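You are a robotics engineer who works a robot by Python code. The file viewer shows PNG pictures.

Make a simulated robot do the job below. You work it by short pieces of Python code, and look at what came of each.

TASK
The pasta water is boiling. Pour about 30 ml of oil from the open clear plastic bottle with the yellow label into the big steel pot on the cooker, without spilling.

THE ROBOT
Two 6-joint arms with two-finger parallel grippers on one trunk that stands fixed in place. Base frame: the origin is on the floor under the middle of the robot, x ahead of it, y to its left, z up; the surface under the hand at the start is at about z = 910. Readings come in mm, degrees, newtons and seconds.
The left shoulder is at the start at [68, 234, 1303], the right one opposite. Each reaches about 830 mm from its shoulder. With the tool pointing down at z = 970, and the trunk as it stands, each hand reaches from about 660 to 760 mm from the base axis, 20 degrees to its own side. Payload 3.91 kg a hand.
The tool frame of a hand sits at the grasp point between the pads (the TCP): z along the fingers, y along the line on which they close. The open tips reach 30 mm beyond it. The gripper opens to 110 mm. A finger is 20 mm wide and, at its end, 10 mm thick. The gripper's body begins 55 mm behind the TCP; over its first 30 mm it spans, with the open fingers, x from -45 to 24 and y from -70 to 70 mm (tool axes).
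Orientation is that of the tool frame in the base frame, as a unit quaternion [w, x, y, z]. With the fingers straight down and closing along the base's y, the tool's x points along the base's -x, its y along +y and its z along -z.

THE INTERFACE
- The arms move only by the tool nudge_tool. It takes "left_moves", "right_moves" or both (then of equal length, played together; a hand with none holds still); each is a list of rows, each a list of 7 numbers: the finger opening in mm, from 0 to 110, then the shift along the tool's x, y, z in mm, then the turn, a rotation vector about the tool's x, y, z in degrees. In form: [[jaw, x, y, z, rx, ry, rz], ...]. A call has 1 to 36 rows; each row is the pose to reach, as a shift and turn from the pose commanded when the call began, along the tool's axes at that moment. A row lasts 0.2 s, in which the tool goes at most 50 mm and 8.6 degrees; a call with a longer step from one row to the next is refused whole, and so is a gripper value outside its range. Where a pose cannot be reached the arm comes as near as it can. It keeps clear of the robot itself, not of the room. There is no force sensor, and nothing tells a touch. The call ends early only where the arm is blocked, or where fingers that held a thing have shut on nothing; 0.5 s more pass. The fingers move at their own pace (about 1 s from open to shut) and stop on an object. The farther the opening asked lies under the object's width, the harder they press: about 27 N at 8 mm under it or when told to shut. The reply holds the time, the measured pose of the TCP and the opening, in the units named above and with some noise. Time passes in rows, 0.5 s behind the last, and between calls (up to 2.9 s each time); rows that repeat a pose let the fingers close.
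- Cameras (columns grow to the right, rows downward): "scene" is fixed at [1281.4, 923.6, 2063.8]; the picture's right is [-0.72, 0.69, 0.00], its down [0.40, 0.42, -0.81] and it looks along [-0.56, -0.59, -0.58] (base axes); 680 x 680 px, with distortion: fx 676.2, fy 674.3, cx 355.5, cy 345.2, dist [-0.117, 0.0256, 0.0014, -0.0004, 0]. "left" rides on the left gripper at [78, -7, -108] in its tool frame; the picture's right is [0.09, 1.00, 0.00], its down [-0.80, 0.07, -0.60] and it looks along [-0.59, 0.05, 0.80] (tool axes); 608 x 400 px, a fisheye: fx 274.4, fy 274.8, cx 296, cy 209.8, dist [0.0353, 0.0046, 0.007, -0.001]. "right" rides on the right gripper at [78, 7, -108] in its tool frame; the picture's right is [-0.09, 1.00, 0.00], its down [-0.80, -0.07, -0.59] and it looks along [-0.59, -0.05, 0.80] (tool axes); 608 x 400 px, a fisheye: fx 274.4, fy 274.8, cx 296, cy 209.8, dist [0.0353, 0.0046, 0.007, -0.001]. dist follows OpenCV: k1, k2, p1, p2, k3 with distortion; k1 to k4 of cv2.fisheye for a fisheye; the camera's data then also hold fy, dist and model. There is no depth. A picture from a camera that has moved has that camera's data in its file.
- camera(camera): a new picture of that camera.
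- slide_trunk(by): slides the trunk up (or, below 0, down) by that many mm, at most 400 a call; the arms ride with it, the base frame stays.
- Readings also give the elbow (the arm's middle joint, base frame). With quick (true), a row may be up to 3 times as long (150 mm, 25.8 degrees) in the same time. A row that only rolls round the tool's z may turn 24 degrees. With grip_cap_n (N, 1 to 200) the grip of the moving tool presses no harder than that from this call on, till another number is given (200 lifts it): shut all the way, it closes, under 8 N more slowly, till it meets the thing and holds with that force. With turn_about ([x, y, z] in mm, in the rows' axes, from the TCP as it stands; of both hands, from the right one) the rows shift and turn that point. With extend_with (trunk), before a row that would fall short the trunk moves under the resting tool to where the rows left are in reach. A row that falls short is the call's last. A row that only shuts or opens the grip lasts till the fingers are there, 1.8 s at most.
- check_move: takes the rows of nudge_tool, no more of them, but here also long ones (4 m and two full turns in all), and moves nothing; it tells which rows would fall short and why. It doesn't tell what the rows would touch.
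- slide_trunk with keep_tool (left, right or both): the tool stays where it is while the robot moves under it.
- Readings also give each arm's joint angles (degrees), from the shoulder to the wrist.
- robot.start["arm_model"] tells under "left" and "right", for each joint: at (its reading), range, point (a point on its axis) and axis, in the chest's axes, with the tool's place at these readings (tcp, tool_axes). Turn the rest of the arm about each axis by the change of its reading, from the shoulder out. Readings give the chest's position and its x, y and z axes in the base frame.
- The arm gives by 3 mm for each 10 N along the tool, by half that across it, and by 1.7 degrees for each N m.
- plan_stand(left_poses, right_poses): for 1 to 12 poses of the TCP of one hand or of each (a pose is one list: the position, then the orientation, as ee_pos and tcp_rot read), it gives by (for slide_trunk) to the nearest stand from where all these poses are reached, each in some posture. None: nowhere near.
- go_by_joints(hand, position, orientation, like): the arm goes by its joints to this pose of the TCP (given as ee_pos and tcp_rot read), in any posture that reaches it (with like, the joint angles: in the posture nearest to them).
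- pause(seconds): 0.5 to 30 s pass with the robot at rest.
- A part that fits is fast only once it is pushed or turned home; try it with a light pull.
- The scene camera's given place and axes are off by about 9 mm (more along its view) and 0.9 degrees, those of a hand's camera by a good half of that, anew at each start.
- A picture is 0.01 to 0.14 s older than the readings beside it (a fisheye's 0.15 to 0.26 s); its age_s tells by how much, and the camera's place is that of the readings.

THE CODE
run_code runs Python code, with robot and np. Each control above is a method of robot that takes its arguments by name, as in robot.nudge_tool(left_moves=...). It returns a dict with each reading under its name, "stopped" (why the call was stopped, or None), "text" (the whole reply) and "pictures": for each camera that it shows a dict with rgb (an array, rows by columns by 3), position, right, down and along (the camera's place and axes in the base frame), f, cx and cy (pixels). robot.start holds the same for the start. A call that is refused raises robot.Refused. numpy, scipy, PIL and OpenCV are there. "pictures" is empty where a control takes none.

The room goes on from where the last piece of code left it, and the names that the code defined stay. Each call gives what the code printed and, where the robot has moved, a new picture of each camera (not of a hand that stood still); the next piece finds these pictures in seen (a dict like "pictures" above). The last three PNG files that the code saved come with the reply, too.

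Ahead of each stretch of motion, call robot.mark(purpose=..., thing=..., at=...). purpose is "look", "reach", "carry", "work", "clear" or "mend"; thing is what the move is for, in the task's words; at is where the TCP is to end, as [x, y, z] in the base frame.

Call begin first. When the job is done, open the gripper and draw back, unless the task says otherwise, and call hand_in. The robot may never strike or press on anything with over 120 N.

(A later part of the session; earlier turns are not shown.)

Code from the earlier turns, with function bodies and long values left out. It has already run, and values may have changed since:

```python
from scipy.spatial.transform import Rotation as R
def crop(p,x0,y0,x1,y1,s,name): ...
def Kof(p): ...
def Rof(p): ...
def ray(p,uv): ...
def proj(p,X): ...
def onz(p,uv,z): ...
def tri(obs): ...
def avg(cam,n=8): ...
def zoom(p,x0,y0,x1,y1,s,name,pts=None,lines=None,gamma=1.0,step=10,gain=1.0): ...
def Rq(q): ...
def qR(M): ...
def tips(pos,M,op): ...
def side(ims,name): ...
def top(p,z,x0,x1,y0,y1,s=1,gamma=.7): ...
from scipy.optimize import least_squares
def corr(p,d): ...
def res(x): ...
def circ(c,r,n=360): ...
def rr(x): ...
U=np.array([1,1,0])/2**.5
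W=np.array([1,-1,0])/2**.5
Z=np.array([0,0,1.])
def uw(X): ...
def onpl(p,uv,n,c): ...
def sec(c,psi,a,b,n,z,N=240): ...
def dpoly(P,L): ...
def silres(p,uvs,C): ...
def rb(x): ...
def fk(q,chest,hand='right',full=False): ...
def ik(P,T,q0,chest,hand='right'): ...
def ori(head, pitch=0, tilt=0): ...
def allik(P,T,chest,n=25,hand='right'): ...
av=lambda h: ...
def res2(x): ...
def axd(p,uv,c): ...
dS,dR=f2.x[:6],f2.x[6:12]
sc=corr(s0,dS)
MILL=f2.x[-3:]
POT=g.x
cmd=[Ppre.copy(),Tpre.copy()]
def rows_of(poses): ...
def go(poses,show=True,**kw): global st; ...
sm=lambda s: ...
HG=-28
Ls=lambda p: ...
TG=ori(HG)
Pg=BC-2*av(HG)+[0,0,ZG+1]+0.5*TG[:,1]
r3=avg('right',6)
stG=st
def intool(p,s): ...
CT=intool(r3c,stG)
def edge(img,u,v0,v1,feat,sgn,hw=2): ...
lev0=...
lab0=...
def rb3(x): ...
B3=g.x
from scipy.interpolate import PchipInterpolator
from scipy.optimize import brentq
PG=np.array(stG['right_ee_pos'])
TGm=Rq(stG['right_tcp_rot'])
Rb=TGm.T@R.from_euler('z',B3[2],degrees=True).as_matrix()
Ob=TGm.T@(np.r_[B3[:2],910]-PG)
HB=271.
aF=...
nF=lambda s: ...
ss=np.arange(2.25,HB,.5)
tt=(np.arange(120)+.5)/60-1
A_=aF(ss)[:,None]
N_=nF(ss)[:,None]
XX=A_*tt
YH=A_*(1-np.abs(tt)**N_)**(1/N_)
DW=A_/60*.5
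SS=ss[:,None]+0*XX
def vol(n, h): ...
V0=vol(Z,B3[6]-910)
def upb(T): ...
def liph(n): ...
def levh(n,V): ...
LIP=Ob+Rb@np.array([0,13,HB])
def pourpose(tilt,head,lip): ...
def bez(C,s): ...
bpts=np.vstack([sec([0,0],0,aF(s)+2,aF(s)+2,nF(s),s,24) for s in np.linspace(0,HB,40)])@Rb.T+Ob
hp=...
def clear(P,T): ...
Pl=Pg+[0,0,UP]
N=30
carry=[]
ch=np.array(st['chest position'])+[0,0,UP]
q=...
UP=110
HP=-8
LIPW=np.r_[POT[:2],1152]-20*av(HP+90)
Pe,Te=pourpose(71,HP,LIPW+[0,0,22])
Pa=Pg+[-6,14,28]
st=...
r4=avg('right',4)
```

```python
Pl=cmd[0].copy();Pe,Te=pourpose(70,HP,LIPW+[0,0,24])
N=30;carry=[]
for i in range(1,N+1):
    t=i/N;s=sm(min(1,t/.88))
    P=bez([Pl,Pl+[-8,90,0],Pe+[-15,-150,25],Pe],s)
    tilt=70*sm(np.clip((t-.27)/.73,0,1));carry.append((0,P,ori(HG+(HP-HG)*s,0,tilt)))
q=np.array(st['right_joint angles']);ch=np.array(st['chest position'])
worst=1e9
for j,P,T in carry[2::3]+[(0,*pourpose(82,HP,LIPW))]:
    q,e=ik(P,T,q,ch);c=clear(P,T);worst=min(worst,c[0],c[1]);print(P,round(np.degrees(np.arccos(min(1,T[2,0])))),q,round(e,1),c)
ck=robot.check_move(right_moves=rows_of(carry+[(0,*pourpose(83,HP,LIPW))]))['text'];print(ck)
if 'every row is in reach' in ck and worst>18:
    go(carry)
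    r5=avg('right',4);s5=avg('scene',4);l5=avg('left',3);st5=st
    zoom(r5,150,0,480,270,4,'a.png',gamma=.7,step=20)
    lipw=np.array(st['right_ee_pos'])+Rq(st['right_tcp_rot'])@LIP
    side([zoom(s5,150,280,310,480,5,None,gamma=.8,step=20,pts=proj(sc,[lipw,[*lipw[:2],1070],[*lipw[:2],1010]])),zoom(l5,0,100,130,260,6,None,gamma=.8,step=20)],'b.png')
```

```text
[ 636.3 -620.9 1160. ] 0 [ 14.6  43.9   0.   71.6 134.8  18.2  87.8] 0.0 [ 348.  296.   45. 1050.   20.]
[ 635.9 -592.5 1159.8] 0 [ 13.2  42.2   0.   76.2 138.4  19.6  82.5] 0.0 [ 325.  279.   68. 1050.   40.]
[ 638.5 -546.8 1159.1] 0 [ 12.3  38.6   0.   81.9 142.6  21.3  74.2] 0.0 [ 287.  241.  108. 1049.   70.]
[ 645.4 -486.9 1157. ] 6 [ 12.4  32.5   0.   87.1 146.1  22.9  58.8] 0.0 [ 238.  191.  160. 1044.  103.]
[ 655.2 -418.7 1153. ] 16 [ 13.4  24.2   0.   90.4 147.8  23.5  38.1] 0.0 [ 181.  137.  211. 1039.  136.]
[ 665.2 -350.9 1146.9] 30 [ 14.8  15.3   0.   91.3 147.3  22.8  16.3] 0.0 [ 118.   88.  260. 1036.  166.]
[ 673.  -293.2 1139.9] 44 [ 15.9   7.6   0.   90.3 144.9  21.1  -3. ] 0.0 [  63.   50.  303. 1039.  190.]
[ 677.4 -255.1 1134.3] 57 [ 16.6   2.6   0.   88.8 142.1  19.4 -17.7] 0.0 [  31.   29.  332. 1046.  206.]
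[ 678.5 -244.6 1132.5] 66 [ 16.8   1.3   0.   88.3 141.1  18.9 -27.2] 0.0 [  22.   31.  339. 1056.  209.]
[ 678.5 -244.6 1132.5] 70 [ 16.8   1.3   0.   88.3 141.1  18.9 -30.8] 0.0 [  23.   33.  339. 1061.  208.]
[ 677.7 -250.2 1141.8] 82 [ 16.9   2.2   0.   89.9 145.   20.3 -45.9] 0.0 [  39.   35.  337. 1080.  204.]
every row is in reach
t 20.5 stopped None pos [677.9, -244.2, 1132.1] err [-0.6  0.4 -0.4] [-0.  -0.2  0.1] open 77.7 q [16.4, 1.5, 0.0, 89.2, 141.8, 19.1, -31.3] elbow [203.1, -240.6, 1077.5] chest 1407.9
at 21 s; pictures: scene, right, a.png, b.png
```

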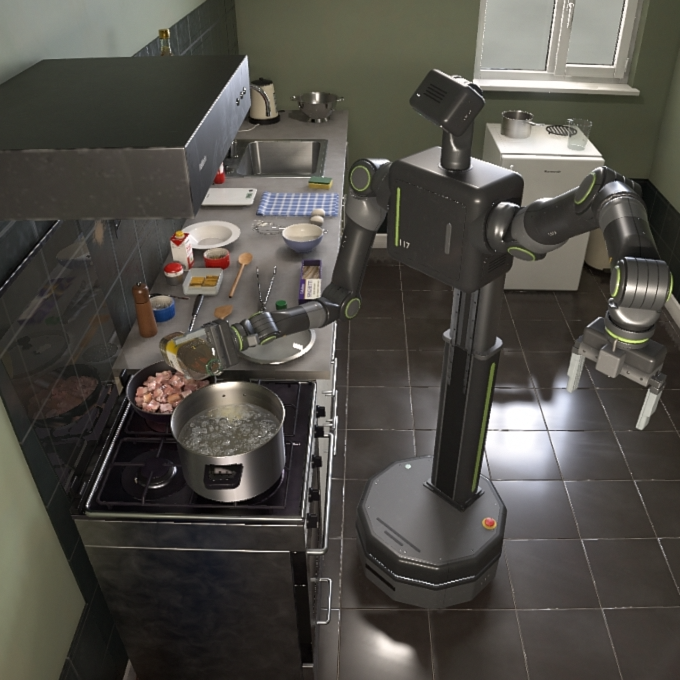

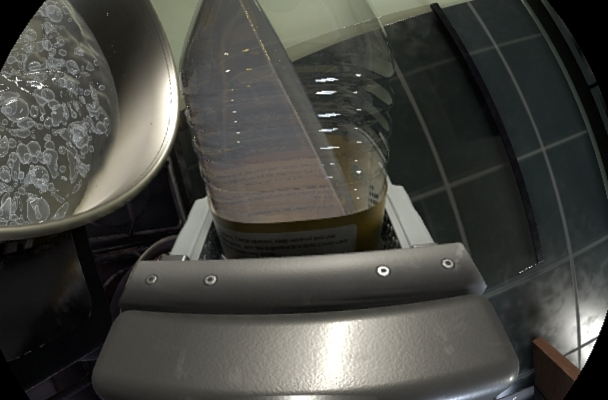

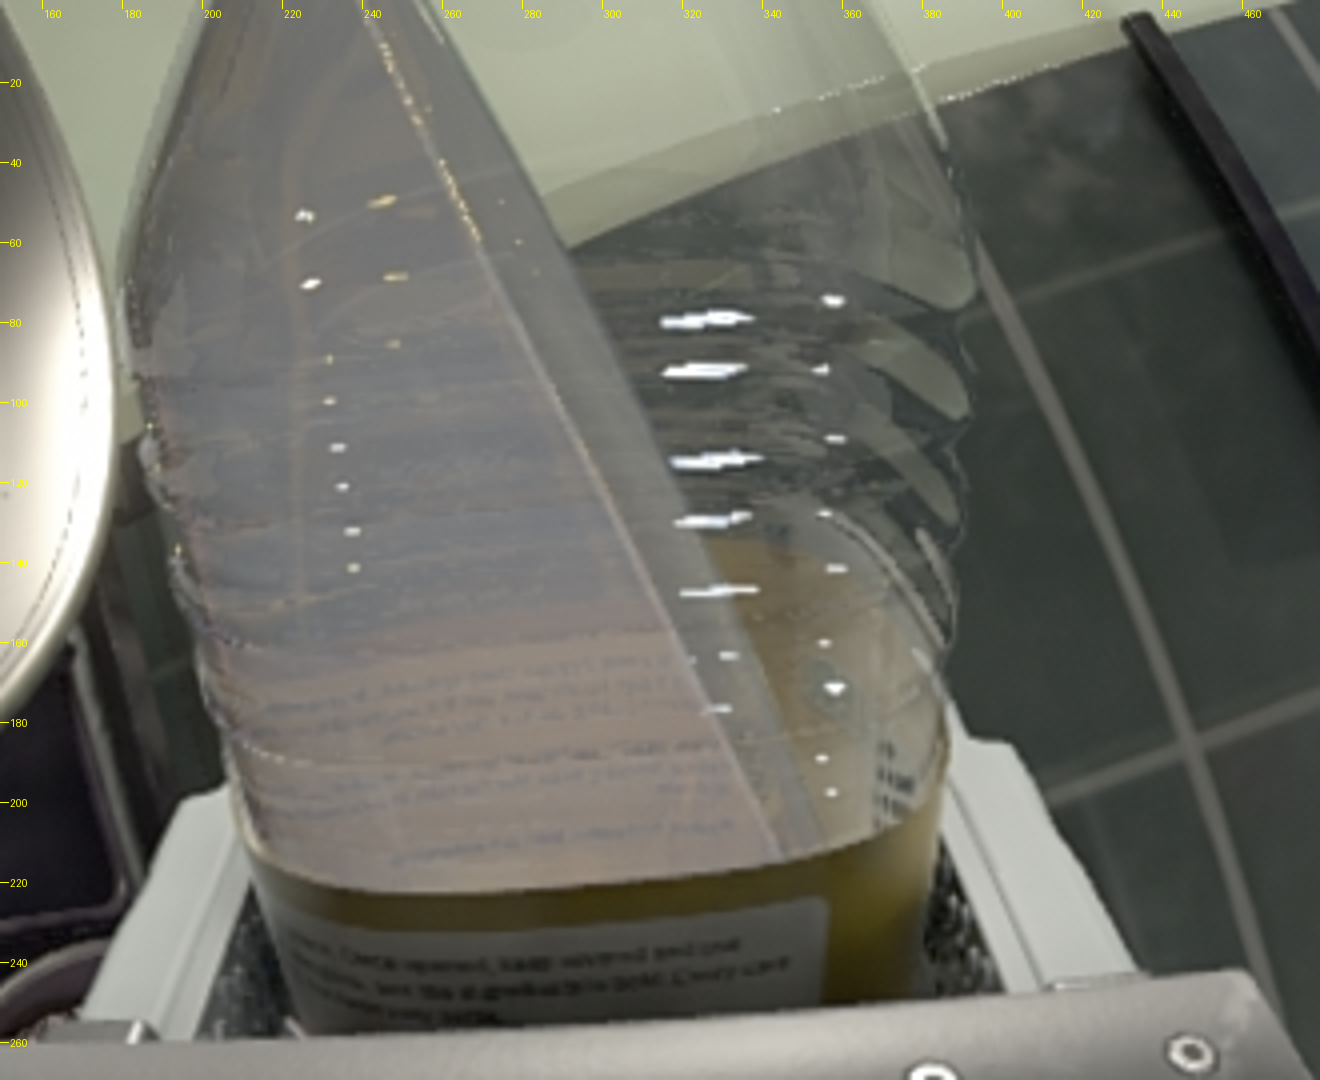

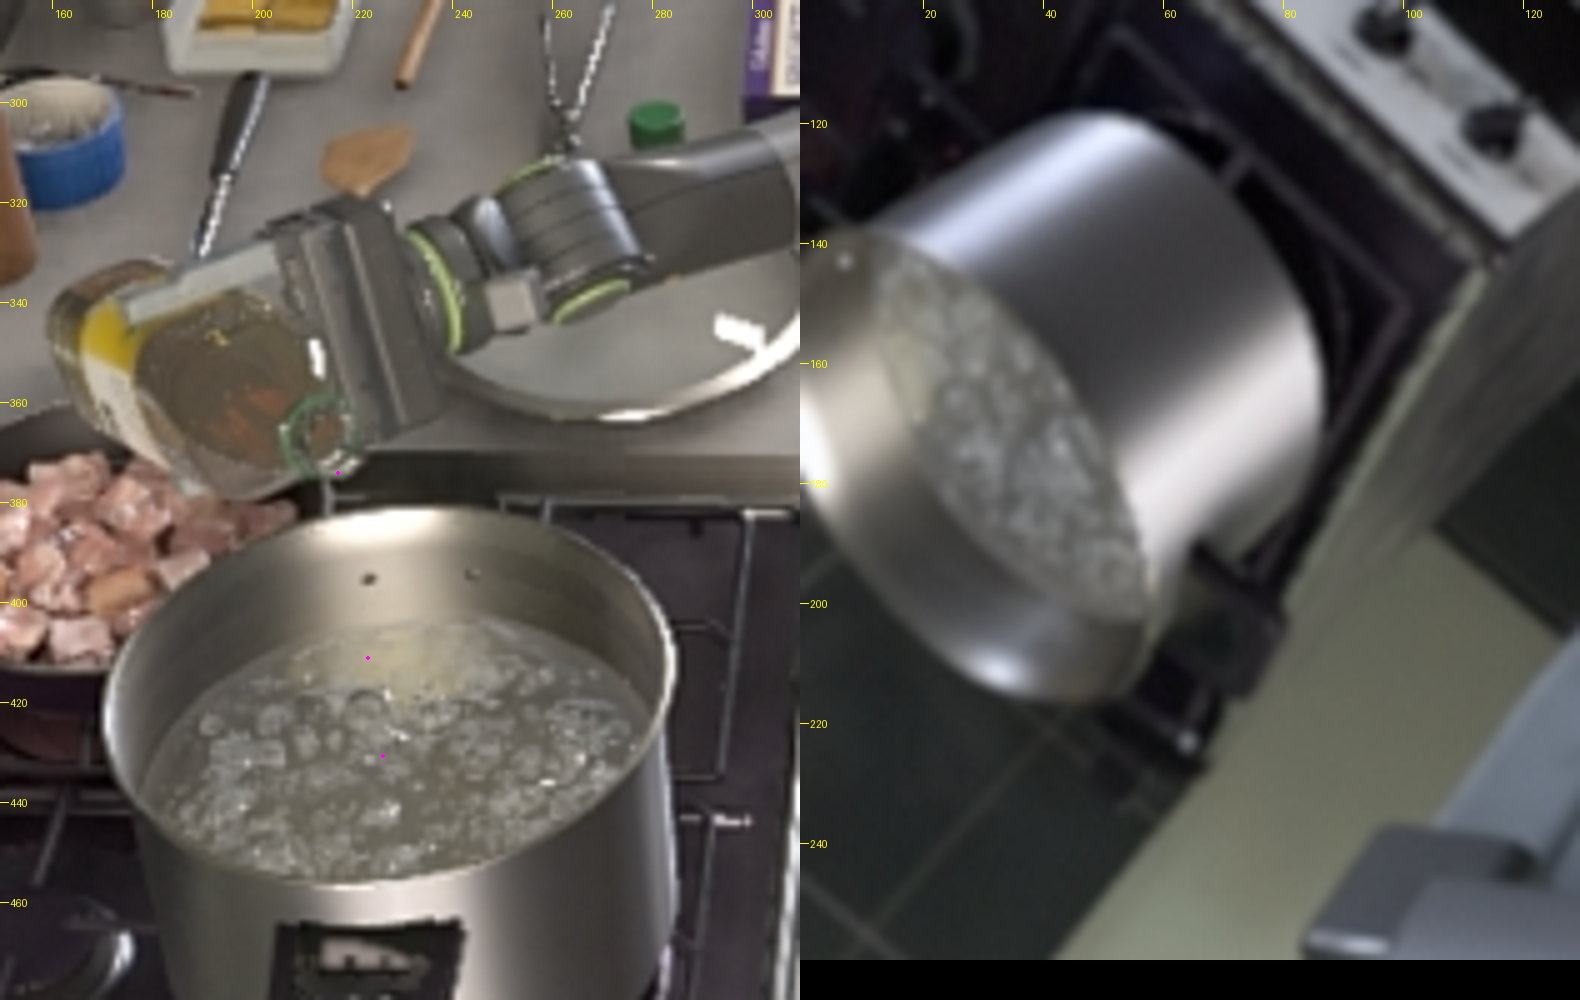

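```python
CB=dict(CT);CB['position']=Rb.T@(CT['position']-Ob)
for k in('right','down','along'):CB[k]=Rb.T@CT[k]
print(CB['position'])
def wline(n,h,sgn,s=np.arange(120,235,1.)):
    x=np.zeros_like(s)
    for _ in range(4):
        y=(h-n[2]*s-n[0]*x)/n[1];x=sgn*aF(s)*np.maximum(1-np.abs(y/aF(s))**nF(s),0)**(1/nF(s))
    return np.c_[x,y,s]
def hit(uv,near=True):
    d=ray(CB,uv);t=np.arange(40,220,.05);X=CB['position']+t[:,None]*d;s=np.clip(X[:,2],0,HB)
    ins=np.where(np.abs(X[:,0]/aF(s))**nF(s)+np.abs(X[:,1]/aF(s))**nF(s)<1)[0]
    return X[ins[0] if near else ins[-1]]
def upcam(p):
    # world up in the bottle frame from the picture's own camera data
    return Rof(CB)@(Rof(corr(p,dR)).T@Z)
n5=upcam(r5);h5=levh(n5,V0);np.set_printoptions(precision=2);print(n5,np.degrees(np.arccos(n5[2])),np.degrees(np.arccos(upb(Rq(st5['right_tcp_rot']))[2])),h5)
nearp=[(241,2),(252,27),(262,46),(270,63),(280,82),(289,99),(300,121),(311,143),(320,160),(333,187),(345,212)]
farp=[(266,16),(280,41),(292,62),(303,85),(313,105),(326,136),(337,160),(347,185),(355,208)]
for uv in nearp:X=hit(uv);print('near',X,round(X@n5-h5,2))
for uv in farp:X=hit(uv,False);print('far',X,round(X@n5-h5,2))
I=r5['rgb'];print([round(edge(I,u,int(v)-4,int(v)+6,lambda a:a[:,2],-1)-v,2) for u,v in lab0])
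Lp=[proj(CB,wline(n5,h5,-1)),proj(CB,wline(n5,h5,1))]
for a,V in[(78,V0),(80,V0),(80,V0-30)]:
    n=upb(ori(HP,0,a));h=levh(n,V);print(a,V,[np.interp([0,100,200],*proj(CB,wline(n,h,sg))[::-1,::-1].T) for sg in(-1,1)])
zoom(r5,200,0,400,230,5,'a.png',gamma=.7,step=10,lines=Lp)
zoom(r5,0,0,250,260,4,'b.png',gamma=.7,step=20,lines=[proj(corr(r5,dR),circ(POT,POT[3]))],pts=proj(corr(r5,dR),[[*(LIPW[:2]+10*av(82)[:2]),z] for z in range(990,1150,10)]))
```

```text
[-115.7   -0.8  193.9]
[-0.04 -0.94  0.35] 69.75597633198424 69.7306223313443 63.064552727711074
near [-29.58  10.63 204.65] -1.03
near [-33.53   7.94 196.69] -1.1
near [-35.83   5.62 191.03] -0.79
near [-37.3    3.88 186.16] -0.79
near [-37.94   1.68 180.64] -0.61
near [-38.23  -0.35 175.57] -0.44
near [-38.21  -2.96 168.71] -0.38
near [-38.22  -5.78 161.44] -0.25
near [-38.15  -8.31 155.41] 0.04
near [-37.91 -12.41 144.85] 0.21
near [-37.31 -16.92 133.38] 0.45
far [ 30.59   7.35 203.49] -0.77
far [ 36.25   1.88 190.01] -0.54
far [ 38.13  -3.36 178.06] 0.16
far [ 38.15  -8.31 164.8 ] 0.21
far [ 37.85 -13.13 152.91] 0.63
far [ 36.73 -19.76 133.77] 0.27
far [ 34.4  -25.87 118.48] 0.8
far [ 29.99 -31.56 102.64] 0.83
far [ 22.81 -35.79  89.43] 0.51
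[np.float64(-0.19), np.float64(-0.0), np.float64(0.22), np.float64(0.26), np.float64(0.3), np.float64(0.77), np.float64(0.14), np.float64(0.2), np.float64(0.19), np.float64(-1.08)]
78 865.6196587902728 [array([277.43, 307.83, 335.46]), array([281.07, 312.13, 327.8 ])]
80 865.6196587902728 [array([286.58, 312.96, 335.88]), array([287.02, 313.48, 326.88])]
80 835.6196587902728 [array([279.43, 305.99, 330.25]), array([282.78, 309.97, 323.69])]
at 21 s; pictures: a.png, b.png
```

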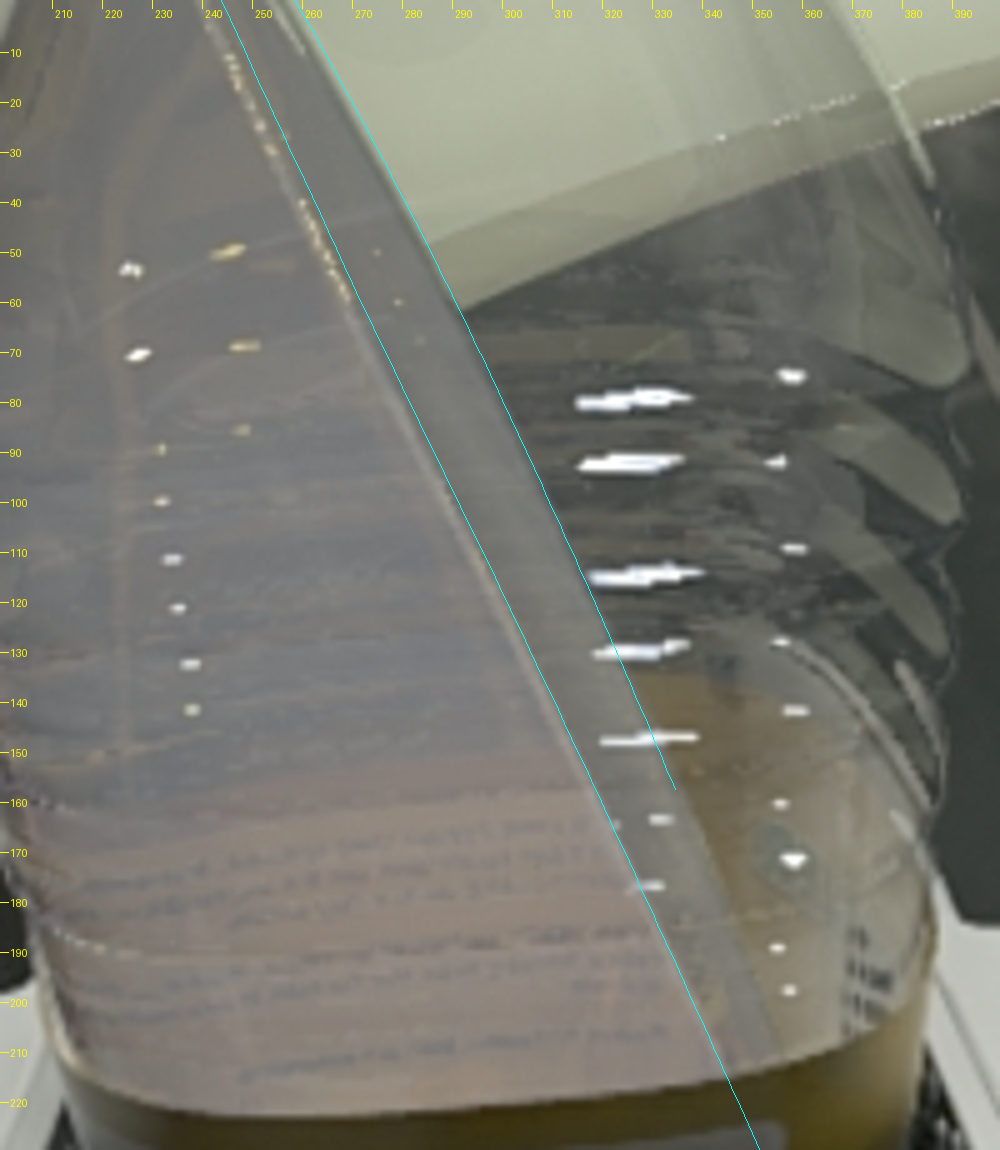

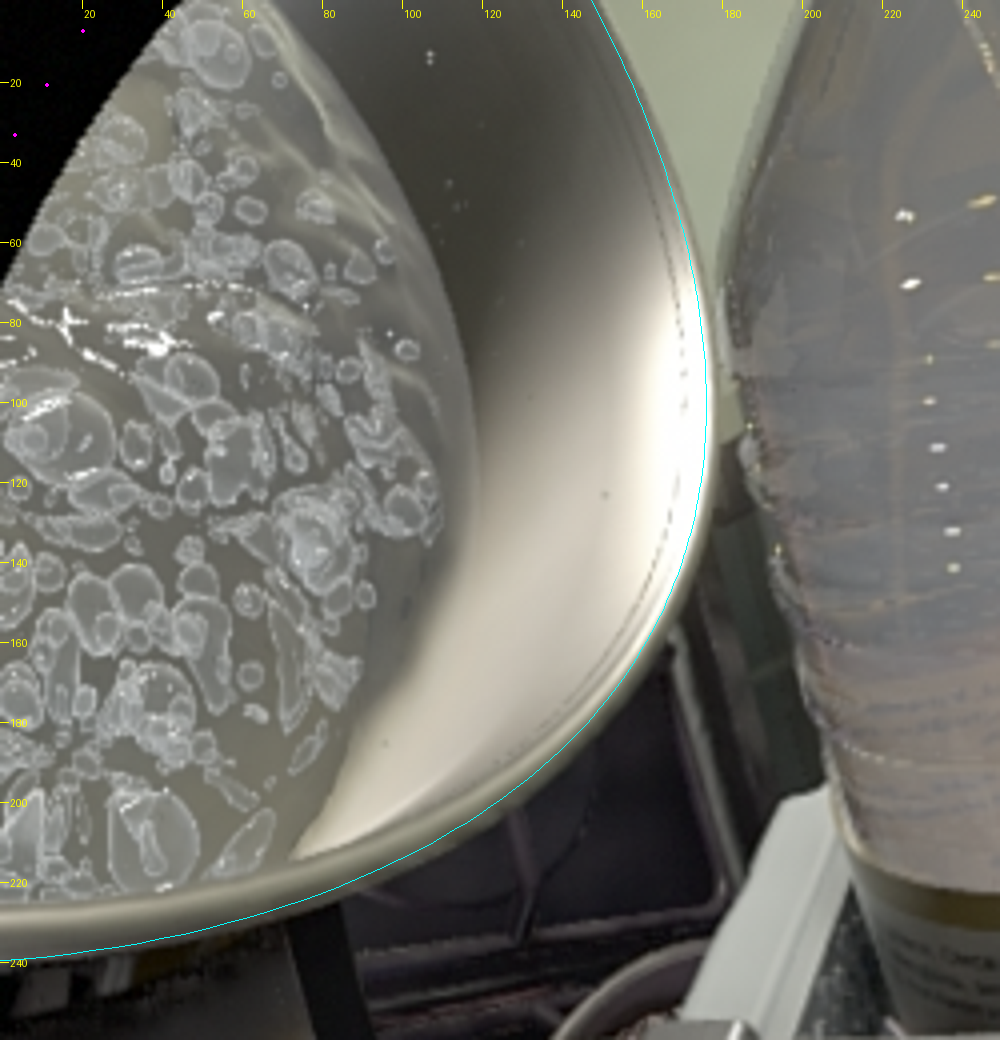

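```python
def lipat(a): return LIPW+[0,0,float(np.interp(a,[70,79],[24,0]))]
tilt_now=70
def tip(a,n,hold=0,show=True):
    global tilt_now
    A=[tilt_now+(a-tilt_now)*sm(i/n) for i in range(1,n+1)]+[a]*hold
    r=go([(0,*pourpose(b,HP,lipat(b))) for b in A],show=show);tilt_now=a;return r
robot.mark(purpose='work',thing='pour about 30 ml of oil from the bottle into the big steel pot',at=[float(v) for v in pourpose(80,HP,LIPW)[0]])
tip(77,7)
o=robot.camera(camera='right');print({k:v for k,v in o.items() if k!='pictures'})
r6a=o['pictures']['right'];r6=avg('right',3);s6=avg('scene',3);st6=st
n6=upcam(r6);h6=levh(n6,V0);print(np.degrees(np.arccos(n6[2])))
side([zoom(r6a,240,0,380,230,5,None,gamma=.7,step=10),zoom(r6,240,0,380,230,5,None,gamma=.7,step=10,pts=np.vstack([proj(CB,wline(n6,h6,-1))[::4],proj(CB,wline(n6,h6,1))[::4]]))],'a.png')
zoom(s6,170,330,290,460,7,'b.png',gamma=.8)
```

```text
t 22.2 stopped None pos [677.8, -248.3, 1132.2] err [-0.11  0.42 -0.94] [-0.08 -0.13  0.08] open 77.7 q [16.3, 2.0, 0.0, 89.5, 142.6, 19.3, -38.5] elbow [199.2, -244.3, 1080.1] chest 1407.9
{'stopped': None, 'text': 'taken', 'taken': ''}
76.73005863716782
at 23 s; pictures: scene, right, a.png, b.png
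```

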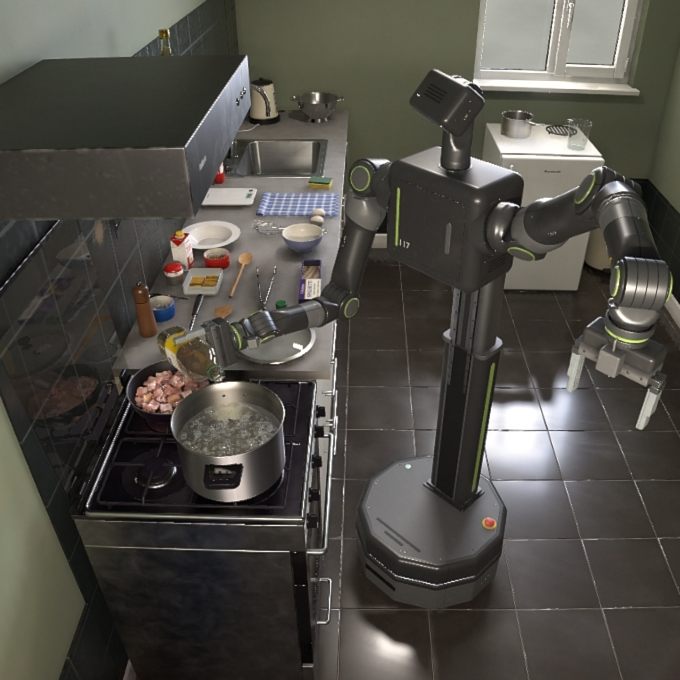

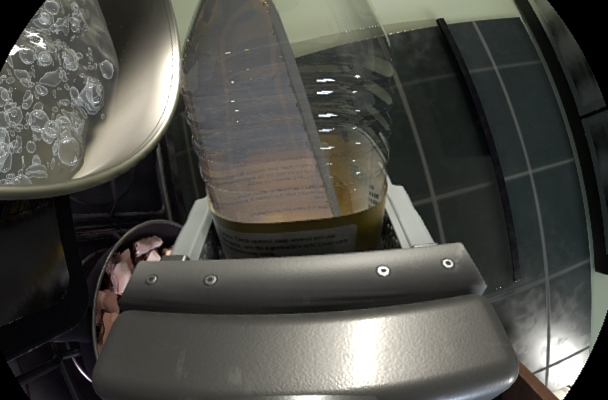

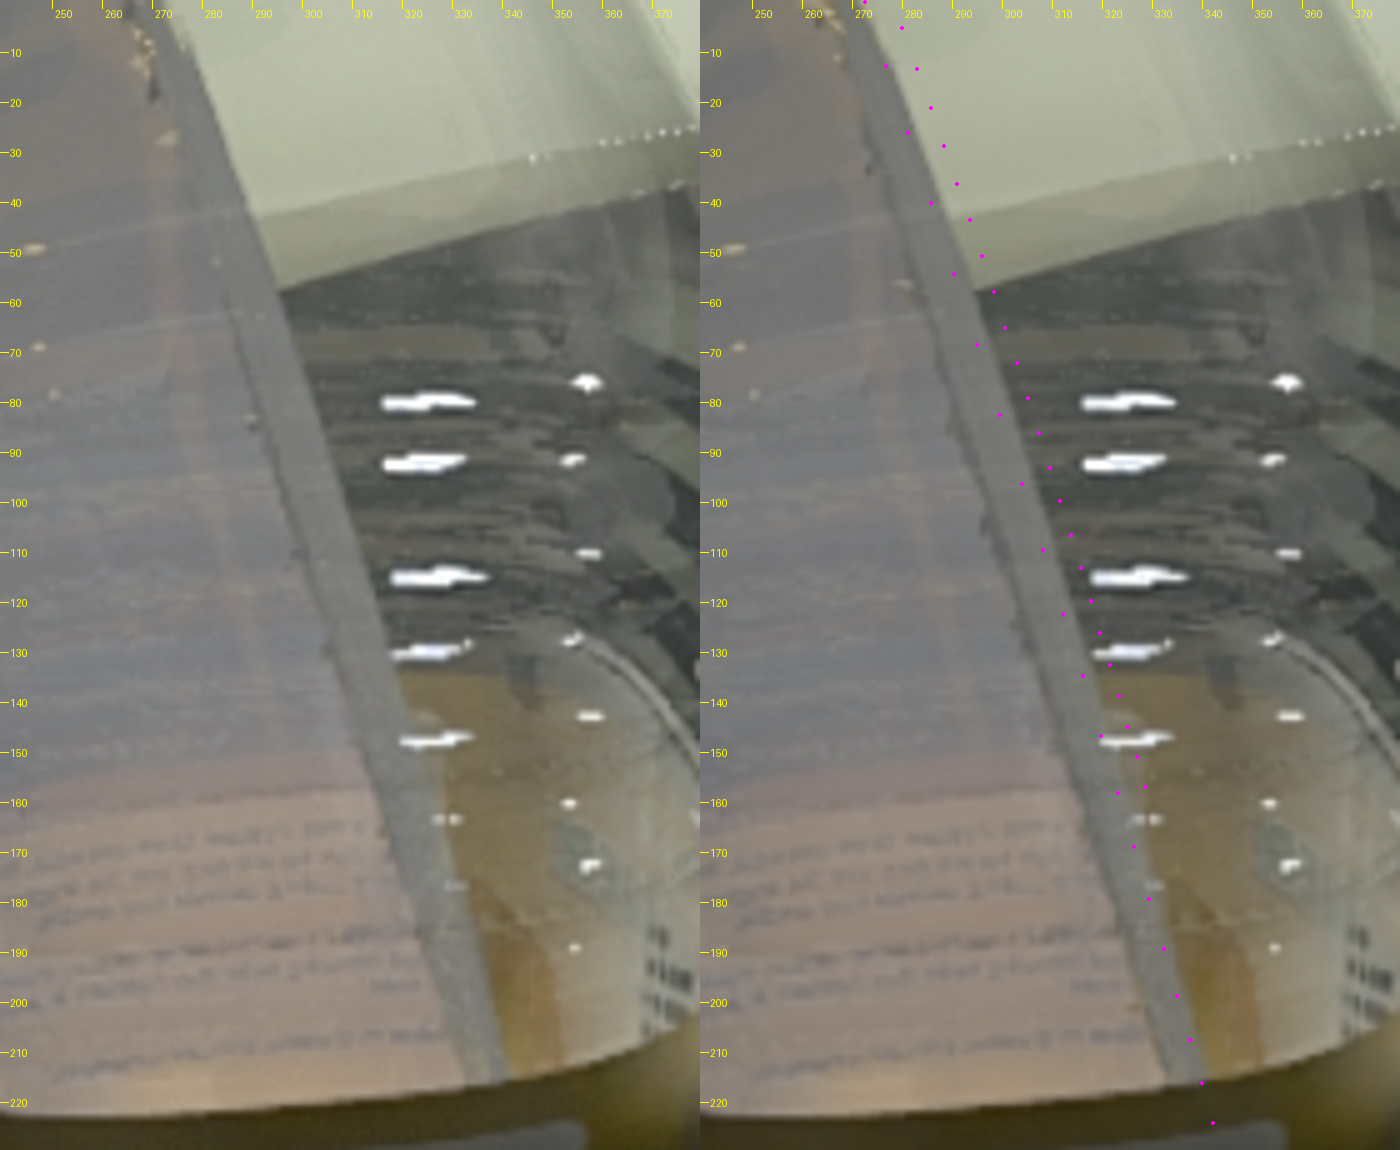

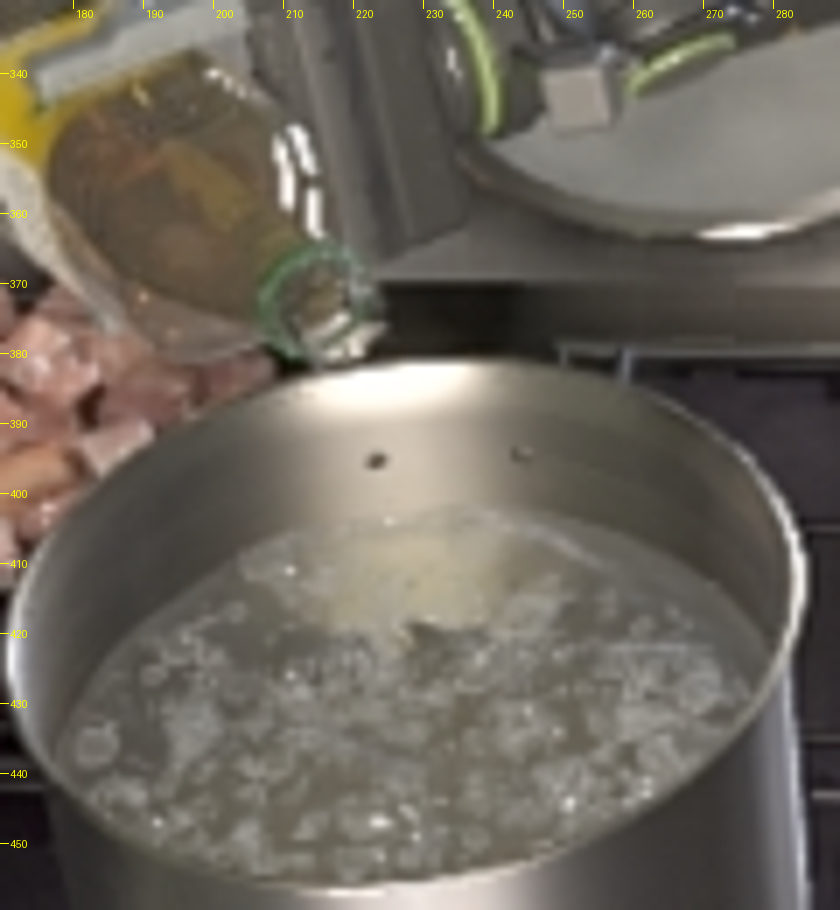

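```python
s7=avg('scene',4);r7=avg('right',4);l7=avg('left',3)
side([zoom(p,195,355,255,445,8,None,gamma=.9) for p in (s5,s6,s7)],'a.png')
side([zoom(p,0,0,190,240,4,None,gamma=.8,step=20) for p in (r5,r7)],'b.png')
side([zoom(p,230,0,360,230,4,None,gamma=1,gain=2,step=20) for p in (r5,r6a,r7)],'c.png')
def rowedge(I,v,u0,u1,ch,sgn):
    a=I[v,u0:u1].astype(float)@ch;g=np.diff(a)*sgn;i=int(np.argmax(g[1:-1]))+1;w=np.maximum(g[i-1:i+2],0)
    return u0+.5+(w*np.arange(i-1,i+2)).sum()/w.sum()
for nm,p in dict(r6a=r6a,r6=r6,seen=seen['right'],r7=r7).items():
    print(nm,p['age_s'],np.mean([rowedge(p['rgb'],v,268,300,[0,1,0],1) for v in range(10,40)]).round(2),np.mean([rowedge(p['rgb'],v,290,313,[0,0,1],-1) for v in range(62,105)]).round(2),np.mean([rowedge(p['rgb'],v,325,345,[-.5,0,1],-1) for v in range(182,210)]).round(2))
```

```text
r6a 0.183 283.18 301.87 336.94
r6 0.185 282.39 301.74 335.84
seen 0.185 282.4 301.44 335.8
r7 0.185 282.39 301.45 335.75
at 23 s; pictures: a.png, b.png, c.png
```

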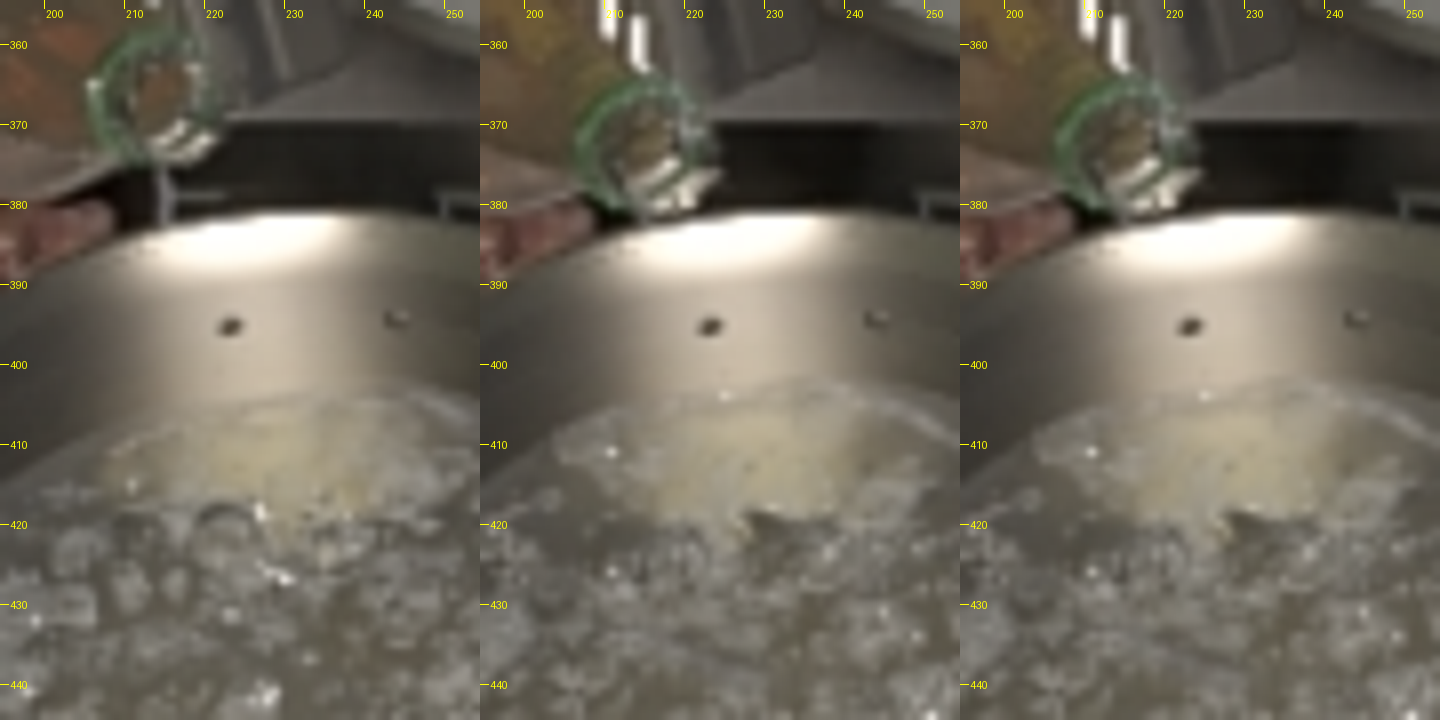

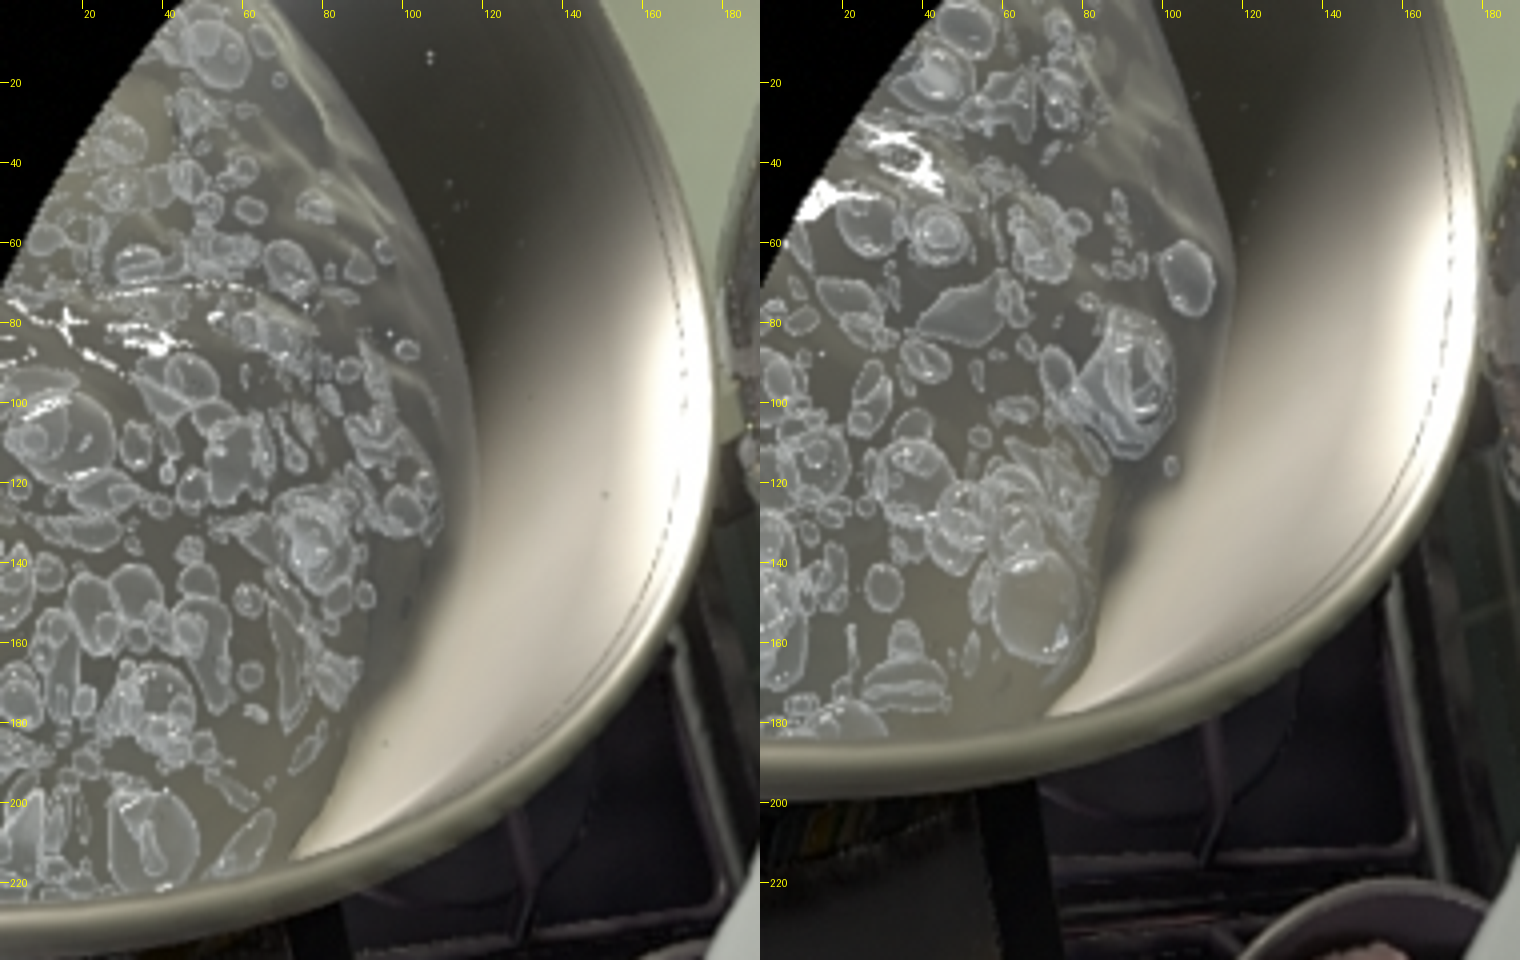

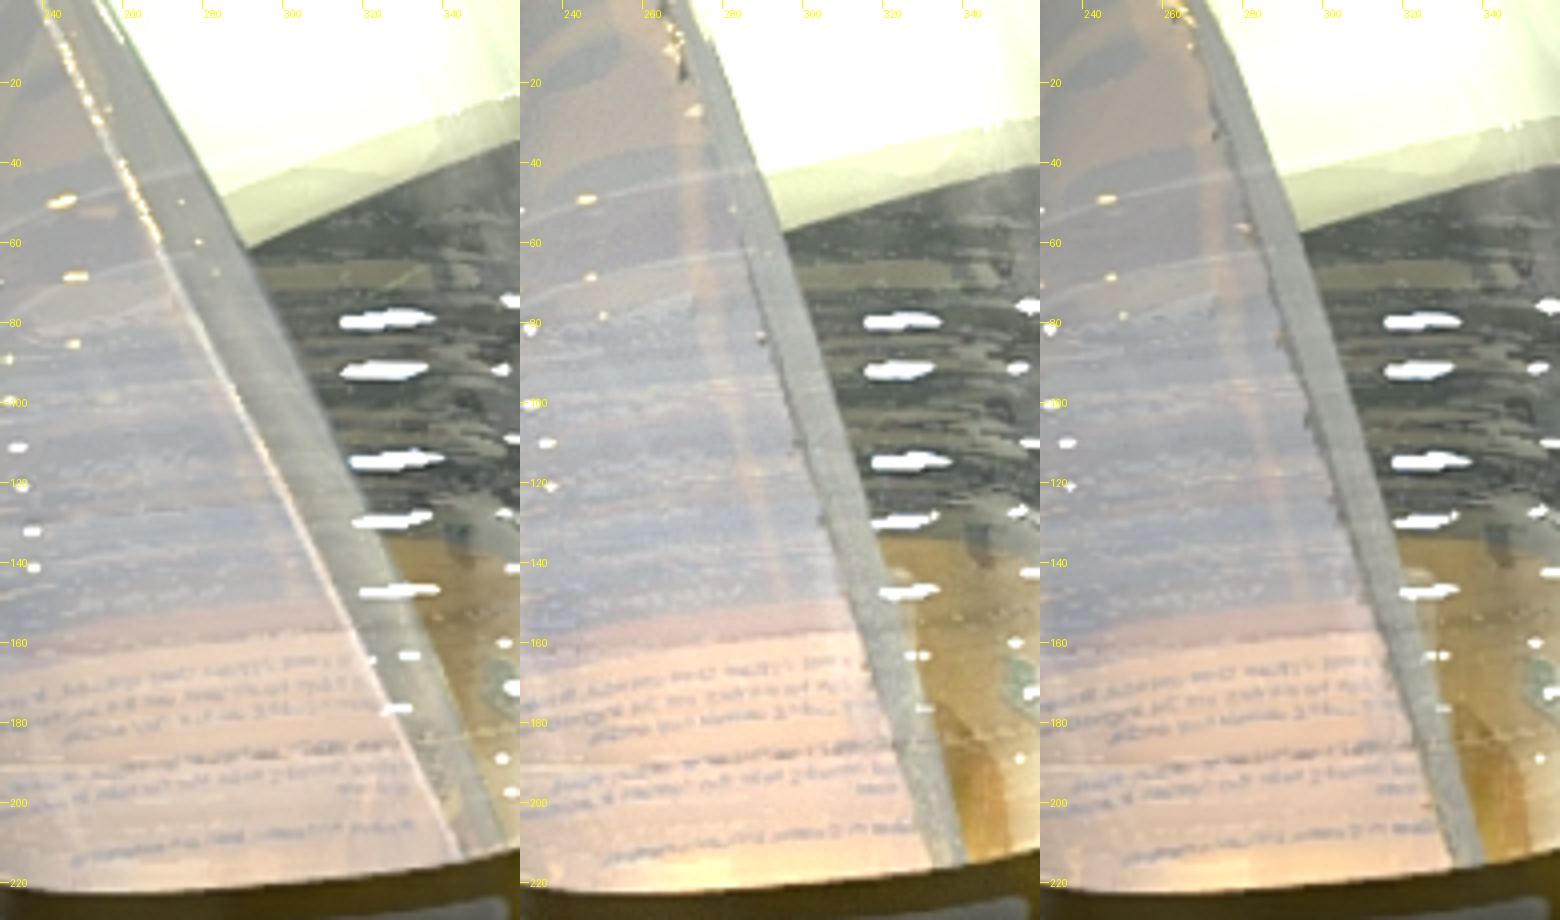

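```python
from scipy.ndimage import gaussian_filter, map_coordinates
VS=np.arange(8,208,2.)
def lineu(n,h,sg):
    s=np.arange(70,232,3.) if sg>0 else np.arange(126,216,3.)
    uv=proj(CB,wline(n,h,sg,s));return np.interp(VS,uv[::-1,1],uv[::-1,0])
def gmap(p):
    I=gaussian_filter(np.log(p['rgb'].astype(float)+10),(1.0,.7,0))
    return np.minimum(np.linalg.norm(np.gradient(I,axis=1),axis=2),9)
def rot_n(n,d):
    ax=np.cross(Z,n);ax/=np.linalg.norm(ax);return R.from_rotvec(ax*np.radians(d)).apply(n)
def farfit(p,verbose=False):
    n=upcam(p);h0=levh(n,V0);G=gmap(p)
    Gs=np.sqrt(np.minimum(G,.35))
    u0=lineu(n,h0,1);du=u0-lineu(n,h0-1,1)
    sv=np.interp(VS,*(lambda X:(proj(CB,X)[::-1,1],X[::-1,2]))(wline(n,h0,1,np.arange(70,232,3.))))
    best=max((map_coordinates(Gs,[VS,u0+du*(a+np.radians(b)*(sv-135))],order=1).mean(),a,b) for a in np.arange(-9,3,.15) for b in np.arange(-3,3,.2))
    _,a,b=best;uc=u0+du*(a+np.radians(b)*(sv-135));off=np.arange(-2,2.01,.1)
    Wt=np.array([map_coordinates(G,[VS,uc+o],order=1) for o in off])**3
    ue=uc+(Wt*off[:,None]).sum(0)/Wt.sum(0);dh=(ue-u0)/du
    g=least_squares(lambda x:dh-x[0]-np.radians(x[1])*(sv-135),[a,b],loss='soft_l1',f_scale=.1)
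    return dict(tilt=np.degrees(np.arccos(n[2])),dh=g.x[0],slope=g.x[1],score=best[0],ue=ue,dhs=dh,sv=sv,n=n,h0=h0)
for nm,p in dict(r5=r5,r6a=r6a,r7=r7).items():
    F=farfit(p);print(nm,[round(float(F[k]),2) for k in('tilt','dh','slope','score')]);print('  far',np.median(F['dhs'].reshape(10,10),1),F['sv'][5::10].round())
    n,h0=F['n'],F['h0'];u0=lineu(n,h0,-1);du=u0-lineu(n,h0-1,-1);off=np.arange(F['dh']-1.2,F['dh']+1.0,.05)
    I=gaussian_filter(p['rgb'].astype(float).mean(2),.5)
    Pf=np.array([map_coordinates(I,[VS,u0+du*o],order=1) for o in off]).reshape(len(off),10,10).mean(2)
    print('  near',off[np.argmin(np.gradient(Pf,axis=0),0)])
```

```text
r5 [69.76, 0.34, -0.86, 0.39]
  far [-0.65 -0.4  -0.25 -0.35 -0.16  0.03  0.25  0.78  0.89  0.95] [202. 192. 180. 169. 157. 145. 132. 120. 107.  94.]
  near [-0.66 -0.51 -0.41 -0.46 -0.46 -0.11 -0.06 -0.11  0.09  0.29]
r6a [76.74, -1.51, -0.08, 0.43]
  far [-1.54 -1.57 -1.46 -1.61 -1.65 -1.6  -1.66 -1.31 -1.4  -1.37] [202. 191. 180. 169. 157. 145. 132. 119. 105.  91.]
  near [-2.06 -1.96 -2.31 -2.26 -2.51 -2.56 -2.61 -2.71 -2.71 -2.71]
r7 [76.73, -2.03, -0.02, 0.43]
  far [-2.06 -2.04 -1.88 -1.98 -2.02 -2.14 -2.23 -1.92 -1.91 -2.02] [202. 191. 180. 169. 157. 145. 132. 119. 105.  91.]
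  near [-2.23 -2.38 -2.33 -2.48 -2.58 -2.68 -2.73 -2.68 -2.53 -2.58]
at 23 s; pictures: none, as the robot has not moved
```

```python
LOG=[]
def look():
    s=robot.camera(camera='scene')['pictures']['scene'];r=robot.camera(camera='right')['pictures']['right']
    F=farfit(r);n=F['n'];V=vol(n,F['h0']+F['dh'])
    LOG.append(dict(t=st['time'],s=s,r=r,F=F,V=V,cmd=tilt_now))
    print('t',st['time'],'cmd',tilt_now,{k:round(float(F[k]),2) for k in('tilt','dh','slope','score')},'V0-V',round(V0-V,1),'head',round(F['h0']+F['dh']-liph(n),2))
    return LOG[-1]
F=farfit(r7);Vref=vol(F['n'],F['h0']+F['dh']);print(V0-Vref)
import time
tip(77.4,2);t0=time.time();look();print(time.time()-t0);look()
def show(k):
    side([zoom(e['s'],200,360,245,440,6,None,gamma=.9) for e in LOG[-k:]],'a.png')
    side([zoom(e['r'],255,0,350,225,3,None,gamma=1,gain=1.8,step=20) for e in LOG[-k:]],'b.png')
show(2)
```

```text
27.267682746583432
t 23.5 stopped None pos [677.6, -248.2, 1132.5] err [-0.28  0.68 -0.69] [ 0.01 -0.02 -0.11] open 77.7 q [16.3, 2.0, 0.0, 89.6, 142.7, 19.3, -39.2] elbow [199.2, -244.3, 1080.1] chest 1407.9
t 23.5 cmd 77.4 {'tilt': 77.35, 'dh': -1.85, 'slope': -0.19, 'score': 0.43} V0-V 25.6 head -3.55
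12.350275754928589
t 23.5 cmd 77.4 {'tilt': 77.35, 'dh': -1.85, 'slope': -0.18, 'score': 0.43} V0-V 25.6 head -3.55
at 24 s; pictures: scene, a.png, b.png
```

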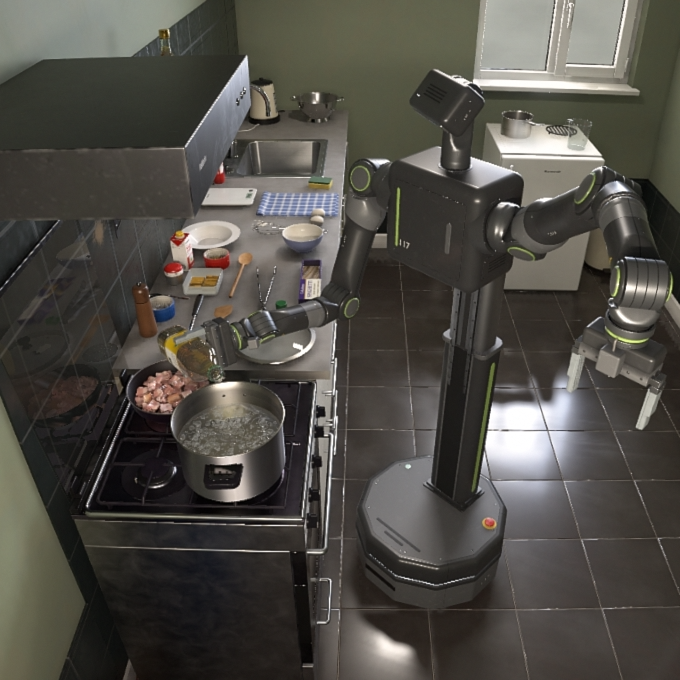

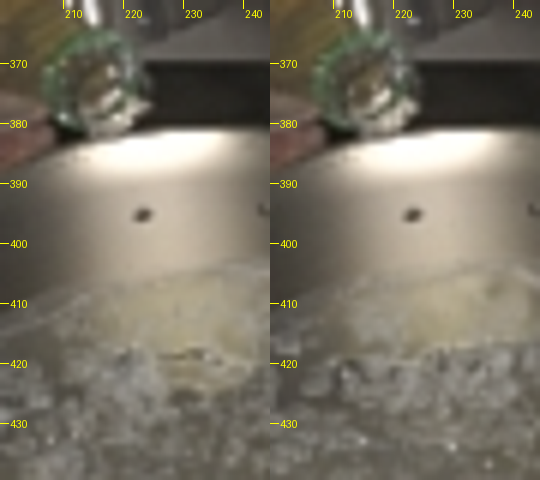

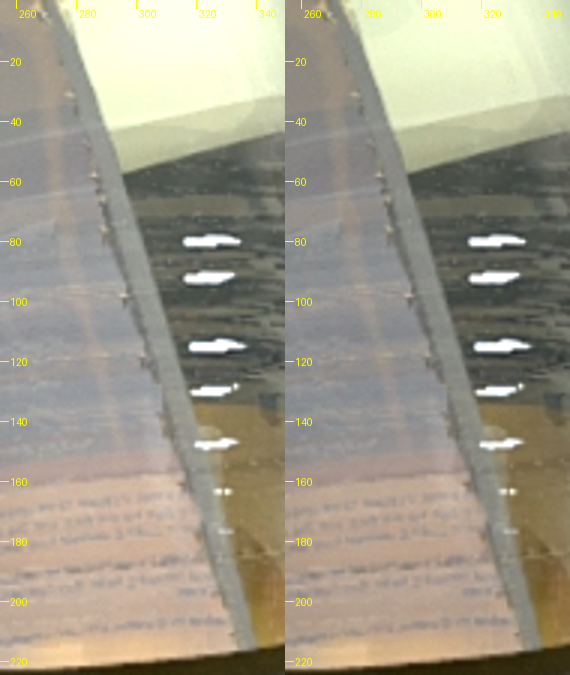

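```python
Vref=V0-26.5
tip(79.2,4);look();look();show(2)
```

```text
t 24.8 stopped None pos [677.5, -248.4, 1132.1] err [-0.29  1.12 -1.86] [ 0.13 -0.14  0.3 ] open 77.7 q [16.2, 2.0, 0.0, 89.6, 142.7, 19.3, -40.6] elbow [199.2, -244.3, 1080.1] chest 1407.9
t 24.8 cmd 79.2 {'tilt': 78.8, 'dh': -1.85, 'slope': -0.03, 'score': 0.42} V0-V 27.8 head -0.09
t 24.8 cmd 79.2 {'tilt': 78.8, 'dh': -1.87, 'slope': -0.01, 'score': 0.41} V0-V 28.0 head -0.11
at 25 s; pictures: scene, a.png, b.png
```

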